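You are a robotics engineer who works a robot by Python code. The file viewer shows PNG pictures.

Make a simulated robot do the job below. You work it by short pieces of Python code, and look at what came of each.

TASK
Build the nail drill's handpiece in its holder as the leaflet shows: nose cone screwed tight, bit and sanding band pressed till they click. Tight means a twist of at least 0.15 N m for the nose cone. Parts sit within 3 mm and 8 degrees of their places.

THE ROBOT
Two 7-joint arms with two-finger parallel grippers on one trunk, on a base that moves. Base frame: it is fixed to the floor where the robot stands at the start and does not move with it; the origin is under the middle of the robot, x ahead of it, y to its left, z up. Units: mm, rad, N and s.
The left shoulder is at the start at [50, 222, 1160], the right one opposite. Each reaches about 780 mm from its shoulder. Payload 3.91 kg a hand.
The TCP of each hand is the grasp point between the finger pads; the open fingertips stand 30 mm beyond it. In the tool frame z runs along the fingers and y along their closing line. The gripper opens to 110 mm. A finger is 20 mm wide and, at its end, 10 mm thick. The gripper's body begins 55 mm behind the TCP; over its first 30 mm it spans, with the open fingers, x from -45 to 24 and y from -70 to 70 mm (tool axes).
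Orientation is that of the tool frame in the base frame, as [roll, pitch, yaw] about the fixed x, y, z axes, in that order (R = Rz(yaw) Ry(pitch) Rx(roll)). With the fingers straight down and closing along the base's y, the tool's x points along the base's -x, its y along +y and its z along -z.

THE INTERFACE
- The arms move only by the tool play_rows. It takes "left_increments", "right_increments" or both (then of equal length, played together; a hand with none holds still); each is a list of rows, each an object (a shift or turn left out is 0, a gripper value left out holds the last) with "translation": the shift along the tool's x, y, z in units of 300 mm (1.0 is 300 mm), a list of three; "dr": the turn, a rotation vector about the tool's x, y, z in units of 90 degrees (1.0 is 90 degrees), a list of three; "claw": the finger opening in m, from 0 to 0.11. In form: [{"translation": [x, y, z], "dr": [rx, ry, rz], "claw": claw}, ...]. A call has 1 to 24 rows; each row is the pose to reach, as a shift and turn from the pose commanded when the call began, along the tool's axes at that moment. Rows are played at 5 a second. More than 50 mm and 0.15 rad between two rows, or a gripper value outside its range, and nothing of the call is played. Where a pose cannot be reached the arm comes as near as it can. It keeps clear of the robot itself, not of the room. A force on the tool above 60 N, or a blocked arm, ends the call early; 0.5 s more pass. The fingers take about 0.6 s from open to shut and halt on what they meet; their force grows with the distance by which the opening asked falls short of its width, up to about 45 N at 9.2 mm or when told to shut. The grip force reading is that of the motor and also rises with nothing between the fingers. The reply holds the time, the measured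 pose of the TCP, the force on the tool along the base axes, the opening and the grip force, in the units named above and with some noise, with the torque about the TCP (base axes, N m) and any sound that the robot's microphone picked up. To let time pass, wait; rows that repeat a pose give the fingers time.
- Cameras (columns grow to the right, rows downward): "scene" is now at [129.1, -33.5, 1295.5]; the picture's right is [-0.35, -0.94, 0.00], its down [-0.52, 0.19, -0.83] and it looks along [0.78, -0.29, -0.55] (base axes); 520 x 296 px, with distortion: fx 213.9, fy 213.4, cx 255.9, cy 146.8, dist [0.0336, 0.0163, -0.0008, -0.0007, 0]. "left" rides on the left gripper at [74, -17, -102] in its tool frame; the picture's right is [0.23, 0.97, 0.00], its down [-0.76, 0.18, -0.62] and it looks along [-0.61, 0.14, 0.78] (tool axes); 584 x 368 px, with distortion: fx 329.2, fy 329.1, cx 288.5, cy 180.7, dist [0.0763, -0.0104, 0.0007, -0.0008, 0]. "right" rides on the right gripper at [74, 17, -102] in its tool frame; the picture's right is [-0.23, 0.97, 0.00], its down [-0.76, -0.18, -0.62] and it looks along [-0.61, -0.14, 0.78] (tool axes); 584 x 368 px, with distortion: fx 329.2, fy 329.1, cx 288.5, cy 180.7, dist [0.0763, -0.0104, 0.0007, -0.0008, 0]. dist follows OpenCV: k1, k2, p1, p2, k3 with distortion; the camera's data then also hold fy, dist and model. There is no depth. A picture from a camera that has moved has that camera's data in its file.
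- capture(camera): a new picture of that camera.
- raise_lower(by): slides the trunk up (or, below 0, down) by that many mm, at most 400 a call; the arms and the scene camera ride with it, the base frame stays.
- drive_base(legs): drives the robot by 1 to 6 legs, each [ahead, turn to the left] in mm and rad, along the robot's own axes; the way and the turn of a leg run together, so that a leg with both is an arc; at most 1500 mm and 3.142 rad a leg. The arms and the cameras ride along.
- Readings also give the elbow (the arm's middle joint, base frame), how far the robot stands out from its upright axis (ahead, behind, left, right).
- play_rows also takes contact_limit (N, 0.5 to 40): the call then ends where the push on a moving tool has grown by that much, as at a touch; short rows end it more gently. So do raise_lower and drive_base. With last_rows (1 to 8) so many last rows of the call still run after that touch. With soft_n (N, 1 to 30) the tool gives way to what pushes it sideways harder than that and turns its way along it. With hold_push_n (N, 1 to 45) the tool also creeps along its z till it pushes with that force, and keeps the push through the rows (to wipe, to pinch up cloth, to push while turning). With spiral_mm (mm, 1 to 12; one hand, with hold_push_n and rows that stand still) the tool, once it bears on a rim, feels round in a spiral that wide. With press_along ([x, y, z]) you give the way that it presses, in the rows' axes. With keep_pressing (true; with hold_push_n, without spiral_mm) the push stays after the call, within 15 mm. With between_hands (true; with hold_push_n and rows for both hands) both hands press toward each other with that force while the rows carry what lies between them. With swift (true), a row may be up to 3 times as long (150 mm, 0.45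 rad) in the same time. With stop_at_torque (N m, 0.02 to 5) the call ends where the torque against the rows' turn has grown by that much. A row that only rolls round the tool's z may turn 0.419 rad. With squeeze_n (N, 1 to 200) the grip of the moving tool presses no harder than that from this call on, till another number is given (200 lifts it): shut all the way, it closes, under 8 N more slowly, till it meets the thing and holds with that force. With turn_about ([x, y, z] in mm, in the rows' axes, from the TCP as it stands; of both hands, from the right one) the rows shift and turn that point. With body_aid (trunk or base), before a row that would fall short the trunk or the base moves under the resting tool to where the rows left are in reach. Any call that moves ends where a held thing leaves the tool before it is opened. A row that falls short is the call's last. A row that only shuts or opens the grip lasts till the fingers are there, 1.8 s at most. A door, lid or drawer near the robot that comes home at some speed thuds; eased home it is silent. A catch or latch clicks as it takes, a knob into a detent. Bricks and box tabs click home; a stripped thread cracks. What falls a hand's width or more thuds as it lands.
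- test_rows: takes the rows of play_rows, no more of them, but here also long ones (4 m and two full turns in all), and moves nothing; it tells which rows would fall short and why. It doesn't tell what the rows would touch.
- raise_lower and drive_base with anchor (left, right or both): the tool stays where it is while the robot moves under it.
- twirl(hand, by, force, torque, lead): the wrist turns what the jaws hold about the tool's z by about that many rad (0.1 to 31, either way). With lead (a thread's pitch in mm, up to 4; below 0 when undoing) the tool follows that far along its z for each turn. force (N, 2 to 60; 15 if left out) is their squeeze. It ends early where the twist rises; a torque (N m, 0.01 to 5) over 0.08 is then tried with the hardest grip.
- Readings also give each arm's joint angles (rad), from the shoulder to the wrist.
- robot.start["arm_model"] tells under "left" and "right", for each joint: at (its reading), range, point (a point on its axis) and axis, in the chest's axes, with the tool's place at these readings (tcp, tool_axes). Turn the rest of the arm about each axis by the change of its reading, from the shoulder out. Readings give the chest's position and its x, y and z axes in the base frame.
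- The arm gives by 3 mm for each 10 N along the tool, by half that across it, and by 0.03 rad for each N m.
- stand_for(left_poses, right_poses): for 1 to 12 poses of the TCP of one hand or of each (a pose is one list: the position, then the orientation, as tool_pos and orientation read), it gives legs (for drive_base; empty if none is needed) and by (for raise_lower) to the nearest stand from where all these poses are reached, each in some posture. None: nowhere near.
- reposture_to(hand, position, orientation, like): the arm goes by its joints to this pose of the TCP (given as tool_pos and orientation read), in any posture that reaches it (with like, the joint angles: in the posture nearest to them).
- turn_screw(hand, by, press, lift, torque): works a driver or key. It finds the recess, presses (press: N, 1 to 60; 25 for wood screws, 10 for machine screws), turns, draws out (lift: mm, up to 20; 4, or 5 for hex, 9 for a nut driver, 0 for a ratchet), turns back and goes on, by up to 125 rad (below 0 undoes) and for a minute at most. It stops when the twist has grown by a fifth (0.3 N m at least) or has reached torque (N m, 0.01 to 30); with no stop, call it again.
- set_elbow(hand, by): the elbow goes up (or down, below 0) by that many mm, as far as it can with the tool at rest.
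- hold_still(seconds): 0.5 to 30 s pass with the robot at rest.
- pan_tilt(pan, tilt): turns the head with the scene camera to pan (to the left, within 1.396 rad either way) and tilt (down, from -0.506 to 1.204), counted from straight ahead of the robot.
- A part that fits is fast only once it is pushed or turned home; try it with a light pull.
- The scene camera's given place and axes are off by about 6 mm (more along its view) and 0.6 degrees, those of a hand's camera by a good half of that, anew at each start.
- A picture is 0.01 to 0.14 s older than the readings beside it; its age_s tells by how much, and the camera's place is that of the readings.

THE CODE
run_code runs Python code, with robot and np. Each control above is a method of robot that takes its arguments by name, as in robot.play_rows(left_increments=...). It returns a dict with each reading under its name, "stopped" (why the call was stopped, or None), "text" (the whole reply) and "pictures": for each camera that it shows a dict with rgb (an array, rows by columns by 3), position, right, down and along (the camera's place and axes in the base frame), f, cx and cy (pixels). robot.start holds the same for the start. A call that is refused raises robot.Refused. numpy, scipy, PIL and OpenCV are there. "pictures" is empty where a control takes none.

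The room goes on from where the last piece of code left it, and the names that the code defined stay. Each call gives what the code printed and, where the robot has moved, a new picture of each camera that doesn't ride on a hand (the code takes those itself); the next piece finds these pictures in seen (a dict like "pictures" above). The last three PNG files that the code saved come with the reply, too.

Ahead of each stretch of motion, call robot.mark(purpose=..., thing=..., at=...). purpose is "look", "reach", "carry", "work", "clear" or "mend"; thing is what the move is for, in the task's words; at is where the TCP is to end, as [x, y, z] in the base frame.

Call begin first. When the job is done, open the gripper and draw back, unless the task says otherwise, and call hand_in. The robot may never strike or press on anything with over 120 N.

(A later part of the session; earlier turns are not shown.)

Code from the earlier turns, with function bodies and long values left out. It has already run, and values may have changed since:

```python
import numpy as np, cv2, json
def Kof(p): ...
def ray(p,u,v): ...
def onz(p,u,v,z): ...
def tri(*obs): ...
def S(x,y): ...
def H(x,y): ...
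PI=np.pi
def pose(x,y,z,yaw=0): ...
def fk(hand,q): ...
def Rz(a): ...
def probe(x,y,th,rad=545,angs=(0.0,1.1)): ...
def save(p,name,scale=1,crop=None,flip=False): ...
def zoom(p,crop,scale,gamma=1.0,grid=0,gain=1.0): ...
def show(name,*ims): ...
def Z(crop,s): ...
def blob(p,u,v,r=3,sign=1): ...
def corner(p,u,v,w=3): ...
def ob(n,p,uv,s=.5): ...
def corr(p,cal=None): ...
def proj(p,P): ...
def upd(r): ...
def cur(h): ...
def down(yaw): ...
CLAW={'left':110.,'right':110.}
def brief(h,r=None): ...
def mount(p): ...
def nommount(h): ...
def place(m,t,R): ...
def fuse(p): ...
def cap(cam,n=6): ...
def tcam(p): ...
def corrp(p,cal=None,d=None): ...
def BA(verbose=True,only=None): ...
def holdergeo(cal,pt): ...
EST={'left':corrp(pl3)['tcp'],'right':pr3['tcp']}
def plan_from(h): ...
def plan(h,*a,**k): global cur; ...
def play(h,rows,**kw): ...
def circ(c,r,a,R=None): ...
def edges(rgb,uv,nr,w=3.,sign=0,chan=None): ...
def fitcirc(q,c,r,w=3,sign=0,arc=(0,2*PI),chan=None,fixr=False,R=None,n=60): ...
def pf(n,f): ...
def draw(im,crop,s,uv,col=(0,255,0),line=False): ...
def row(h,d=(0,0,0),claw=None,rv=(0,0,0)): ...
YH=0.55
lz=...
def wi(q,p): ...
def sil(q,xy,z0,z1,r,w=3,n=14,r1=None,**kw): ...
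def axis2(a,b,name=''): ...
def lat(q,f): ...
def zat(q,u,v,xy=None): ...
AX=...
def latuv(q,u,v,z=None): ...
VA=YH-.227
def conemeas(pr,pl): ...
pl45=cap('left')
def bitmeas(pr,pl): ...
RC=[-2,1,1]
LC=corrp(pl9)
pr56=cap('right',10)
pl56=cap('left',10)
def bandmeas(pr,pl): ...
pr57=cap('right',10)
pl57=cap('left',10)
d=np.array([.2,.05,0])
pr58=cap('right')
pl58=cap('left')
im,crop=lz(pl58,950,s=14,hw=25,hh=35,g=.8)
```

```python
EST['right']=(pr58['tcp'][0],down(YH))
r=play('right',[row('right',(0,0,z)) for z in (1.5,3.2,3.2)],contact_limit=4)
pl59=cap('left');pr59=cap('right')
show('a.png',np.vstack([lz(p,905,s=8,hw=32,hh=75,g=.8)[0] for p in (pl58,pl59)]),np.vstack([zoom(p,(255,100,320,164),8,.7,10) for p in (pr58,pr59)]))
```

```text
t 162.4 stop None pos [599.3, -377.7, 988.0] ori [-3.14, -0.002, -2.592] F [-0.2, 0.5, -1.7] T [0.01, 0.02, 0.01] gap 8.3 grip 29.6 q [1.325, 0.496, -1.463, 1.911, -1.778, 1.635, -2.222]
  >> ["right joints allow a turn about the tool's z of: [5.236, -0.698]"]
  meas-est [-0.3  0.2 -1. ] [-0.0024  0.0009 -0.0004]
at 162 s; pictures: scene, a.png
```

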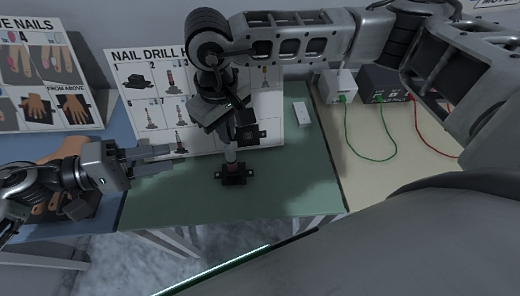

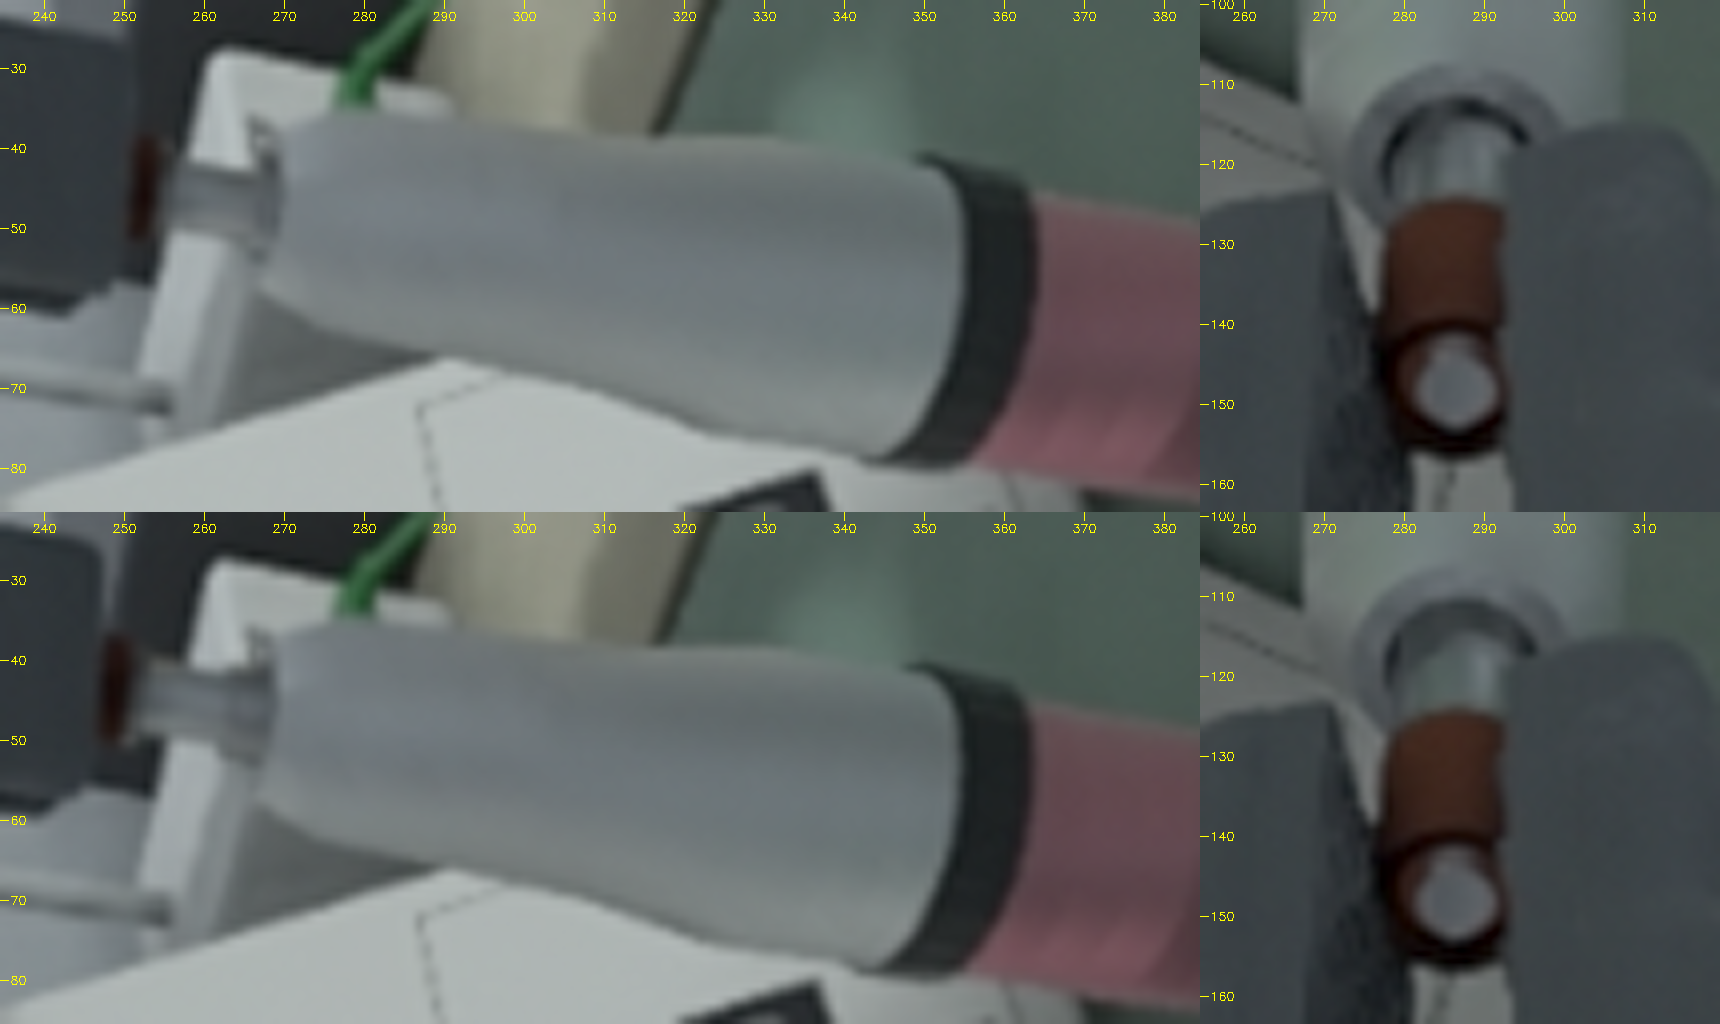

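```python
r=play('right',[row('right',(0,-.4,-z)) for z in (1.5,2.6,3.4)],contact_limit=4)
p=cap('right');EST['right']=(p['tcp'][0],down(YH));t0=EST['right'][0]
robot.mark(purpose='clear',thing='finished handpiece',at=[555,-580,1055])
CLAW['right']=36.
rows=[row('right',claw=36),row('right',claw=36),row('right',claw=36)]+plan('right',[t0+[0,0,55],[555,-580,1055]],down(0.2),claw=70,rspan=(.2,1),blend=22)
tt=robot.test_rows(right_increments=rows)['text'];print(len(rows),tt)
if 'every row' in tt:
    r=play('right',rows[:1]);r=play('right',rows[3:])
pl60=cap('left',10);ps60=cap('scene',10)
ql=wi(LC,pl60)
b=sil(ql,AX,825,862,13.3,chan=[-1,1,0]);c=sil(ql,AX,954,962,4.5,chan=RC);print('barrel off',b['off'],'band off',c['off'],'lean deg',np.degrees((c['off']-b['off'])/115))
show('a.png',np.rot90(zoom(pl60,(200,0,500,160),4,.75),3),np.rot90(zoom(pl45,(200,0,500,160),4,.75),3))
show('b.png',zoom(ps60,(90,10,440,230),4,.8))
```

```text
t 163.2 stop None pos [599.2, -378.1, 984.9] ori [-3.14, -0.001, -2.593] F [-0.4, 0.0, 0.8] T [-0.05, 0.02, 0.04] gap 8.3 grip 29.0 q [1.319, 0.499, -1.466, 1.911, -1.785, 1.628, -2.224]
  >> ["right joints allow a turn about the tool's z of: [5.236, -0.698]"]
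  meas-est [-0.4  0.2 -0.7] [-0.0019  0.     -0.0014]
11 every row is in reach
t 163.8 stop None pos [599.0, -379.1, 984.6] ori [-3.14, -0.001, -2.593] F [0.2, 0.0, -0.1] T [0.0, 0.0, 0.03] gap 36.0 grip 0.1 q [1.318, 0.499, -1.468, 1.915, -1.787, 1.627, -2.22]
  >> ['left_mean force: [0.26, 0.07, -0.34]', 'right_mean force: [0.1, 0.15, 0.36]', "right joints allow a turn about the tool's z of: [5.236, -0.698]"]
  meas-est [-0.3 -0.6 -1.2] [-0.0019  0.     -0.0014]
t 165.8 stop None pos [554.2, -581.2, 1052.6] ori [3.134, -0.003, -2.938] F [-0.9, -0.5, 0.2] T [-0.01, 0.01, 0.01] gap 70.1 grip 0.0 q [1.34, 1.264, -1.257, 2.293, -1.555, 1.682, -2.251]
  >> ["right joints allow a turn about the tool's z of: [5.236, -0.698]"]
  meas-est [-0.8 -1.2 -2.4] [0.0068 0.0045 0.0036]
barrel off 0.7354034616148568 band off 0.4407076741393592 lean deg -0.146824564022872
at 166 s; pictures: scene, a.png, b.png
```

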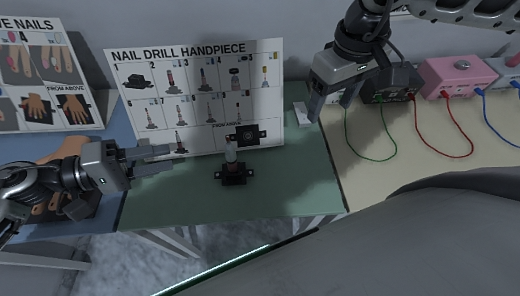

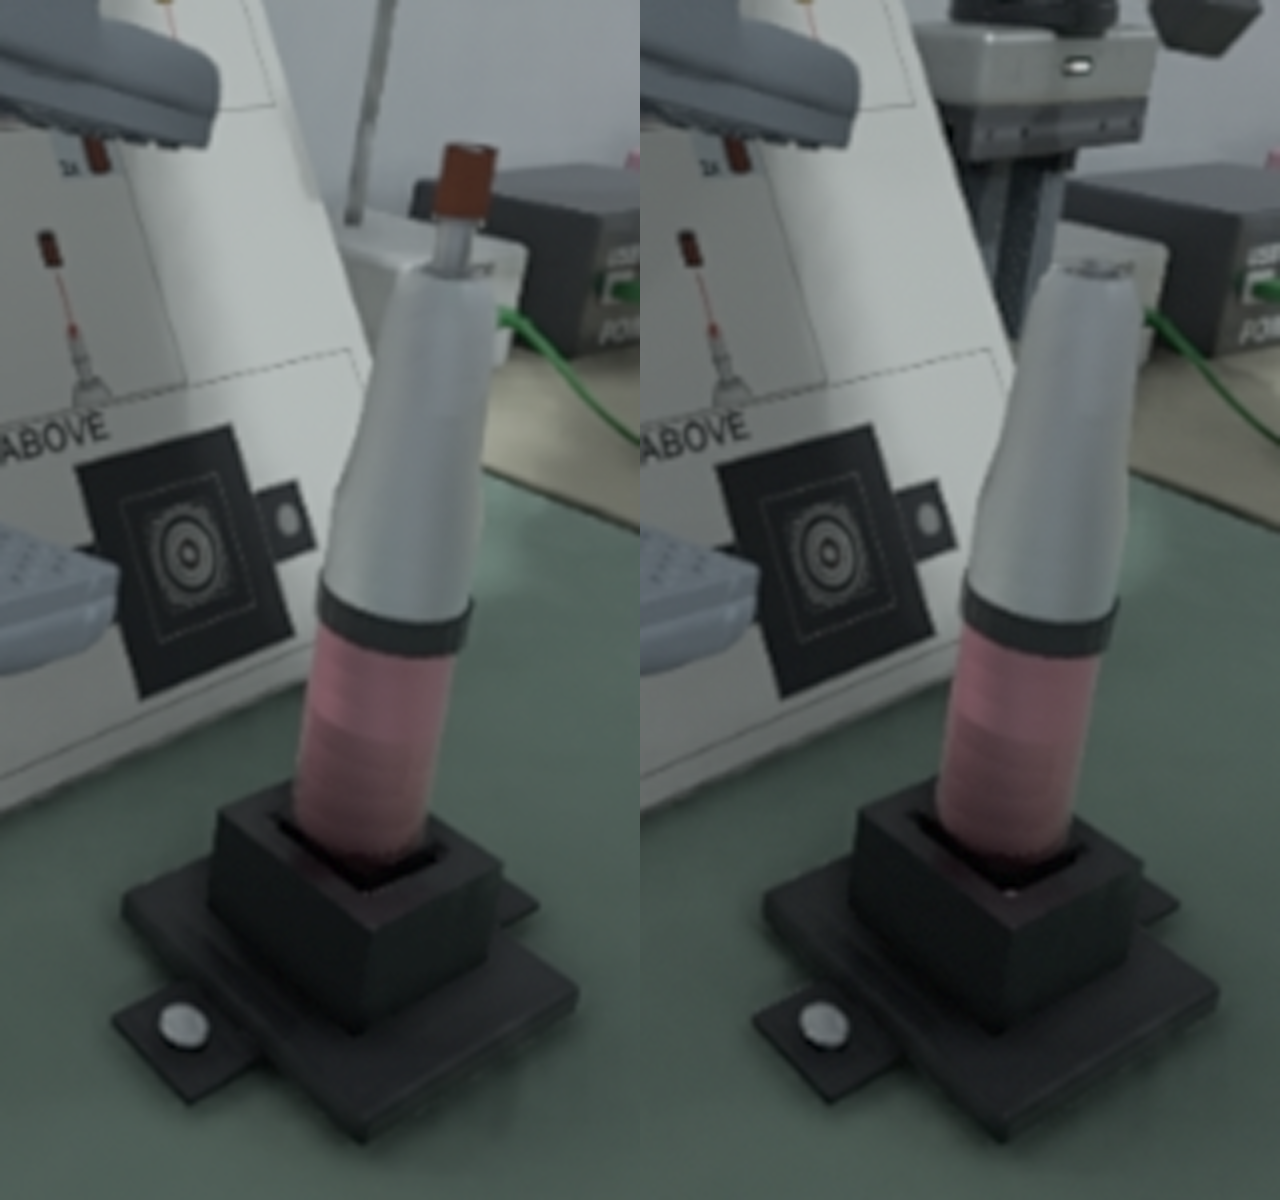

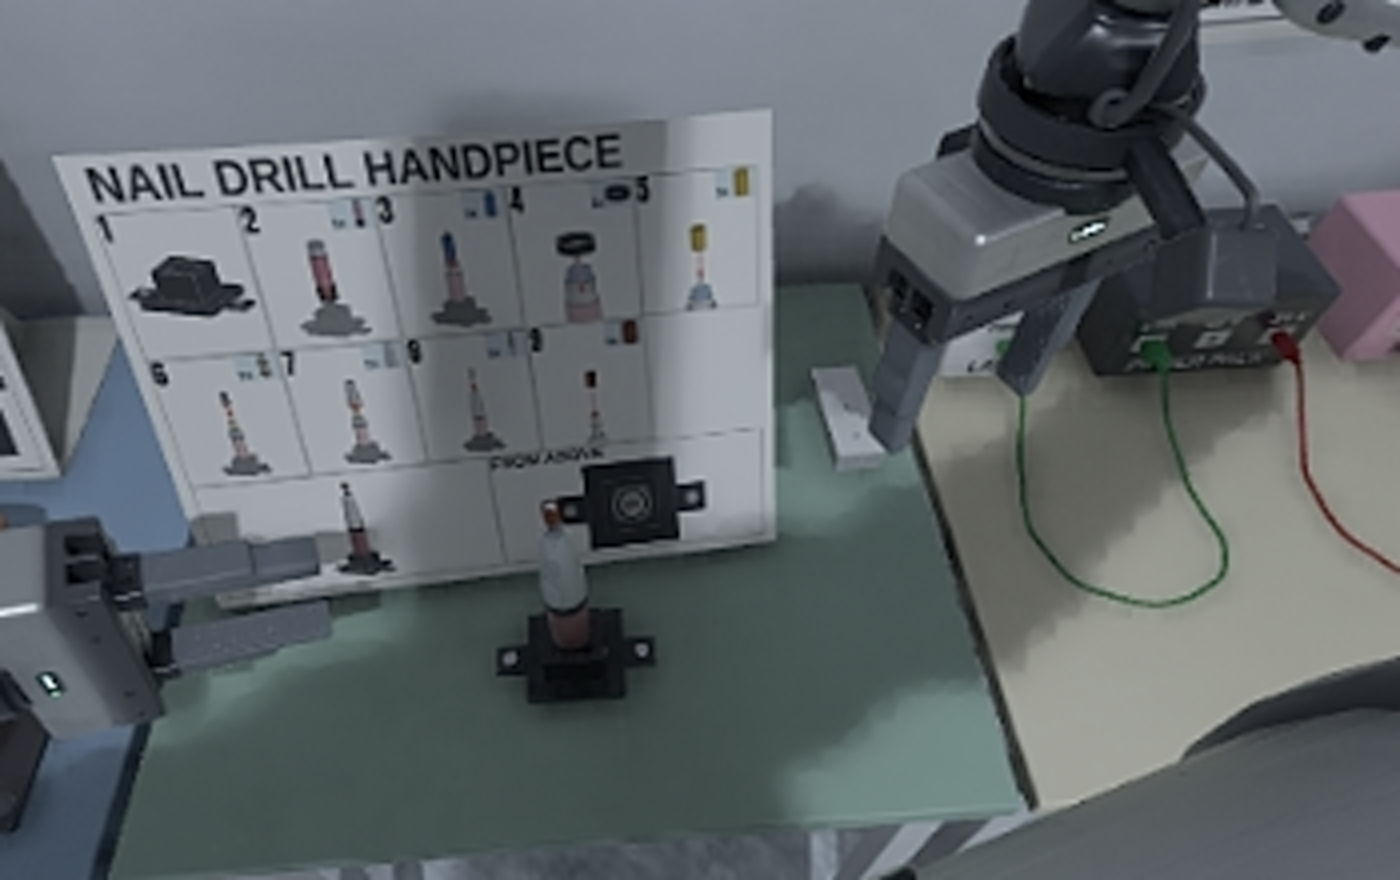

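Request:
hand_in()

```text
Handed in.
```

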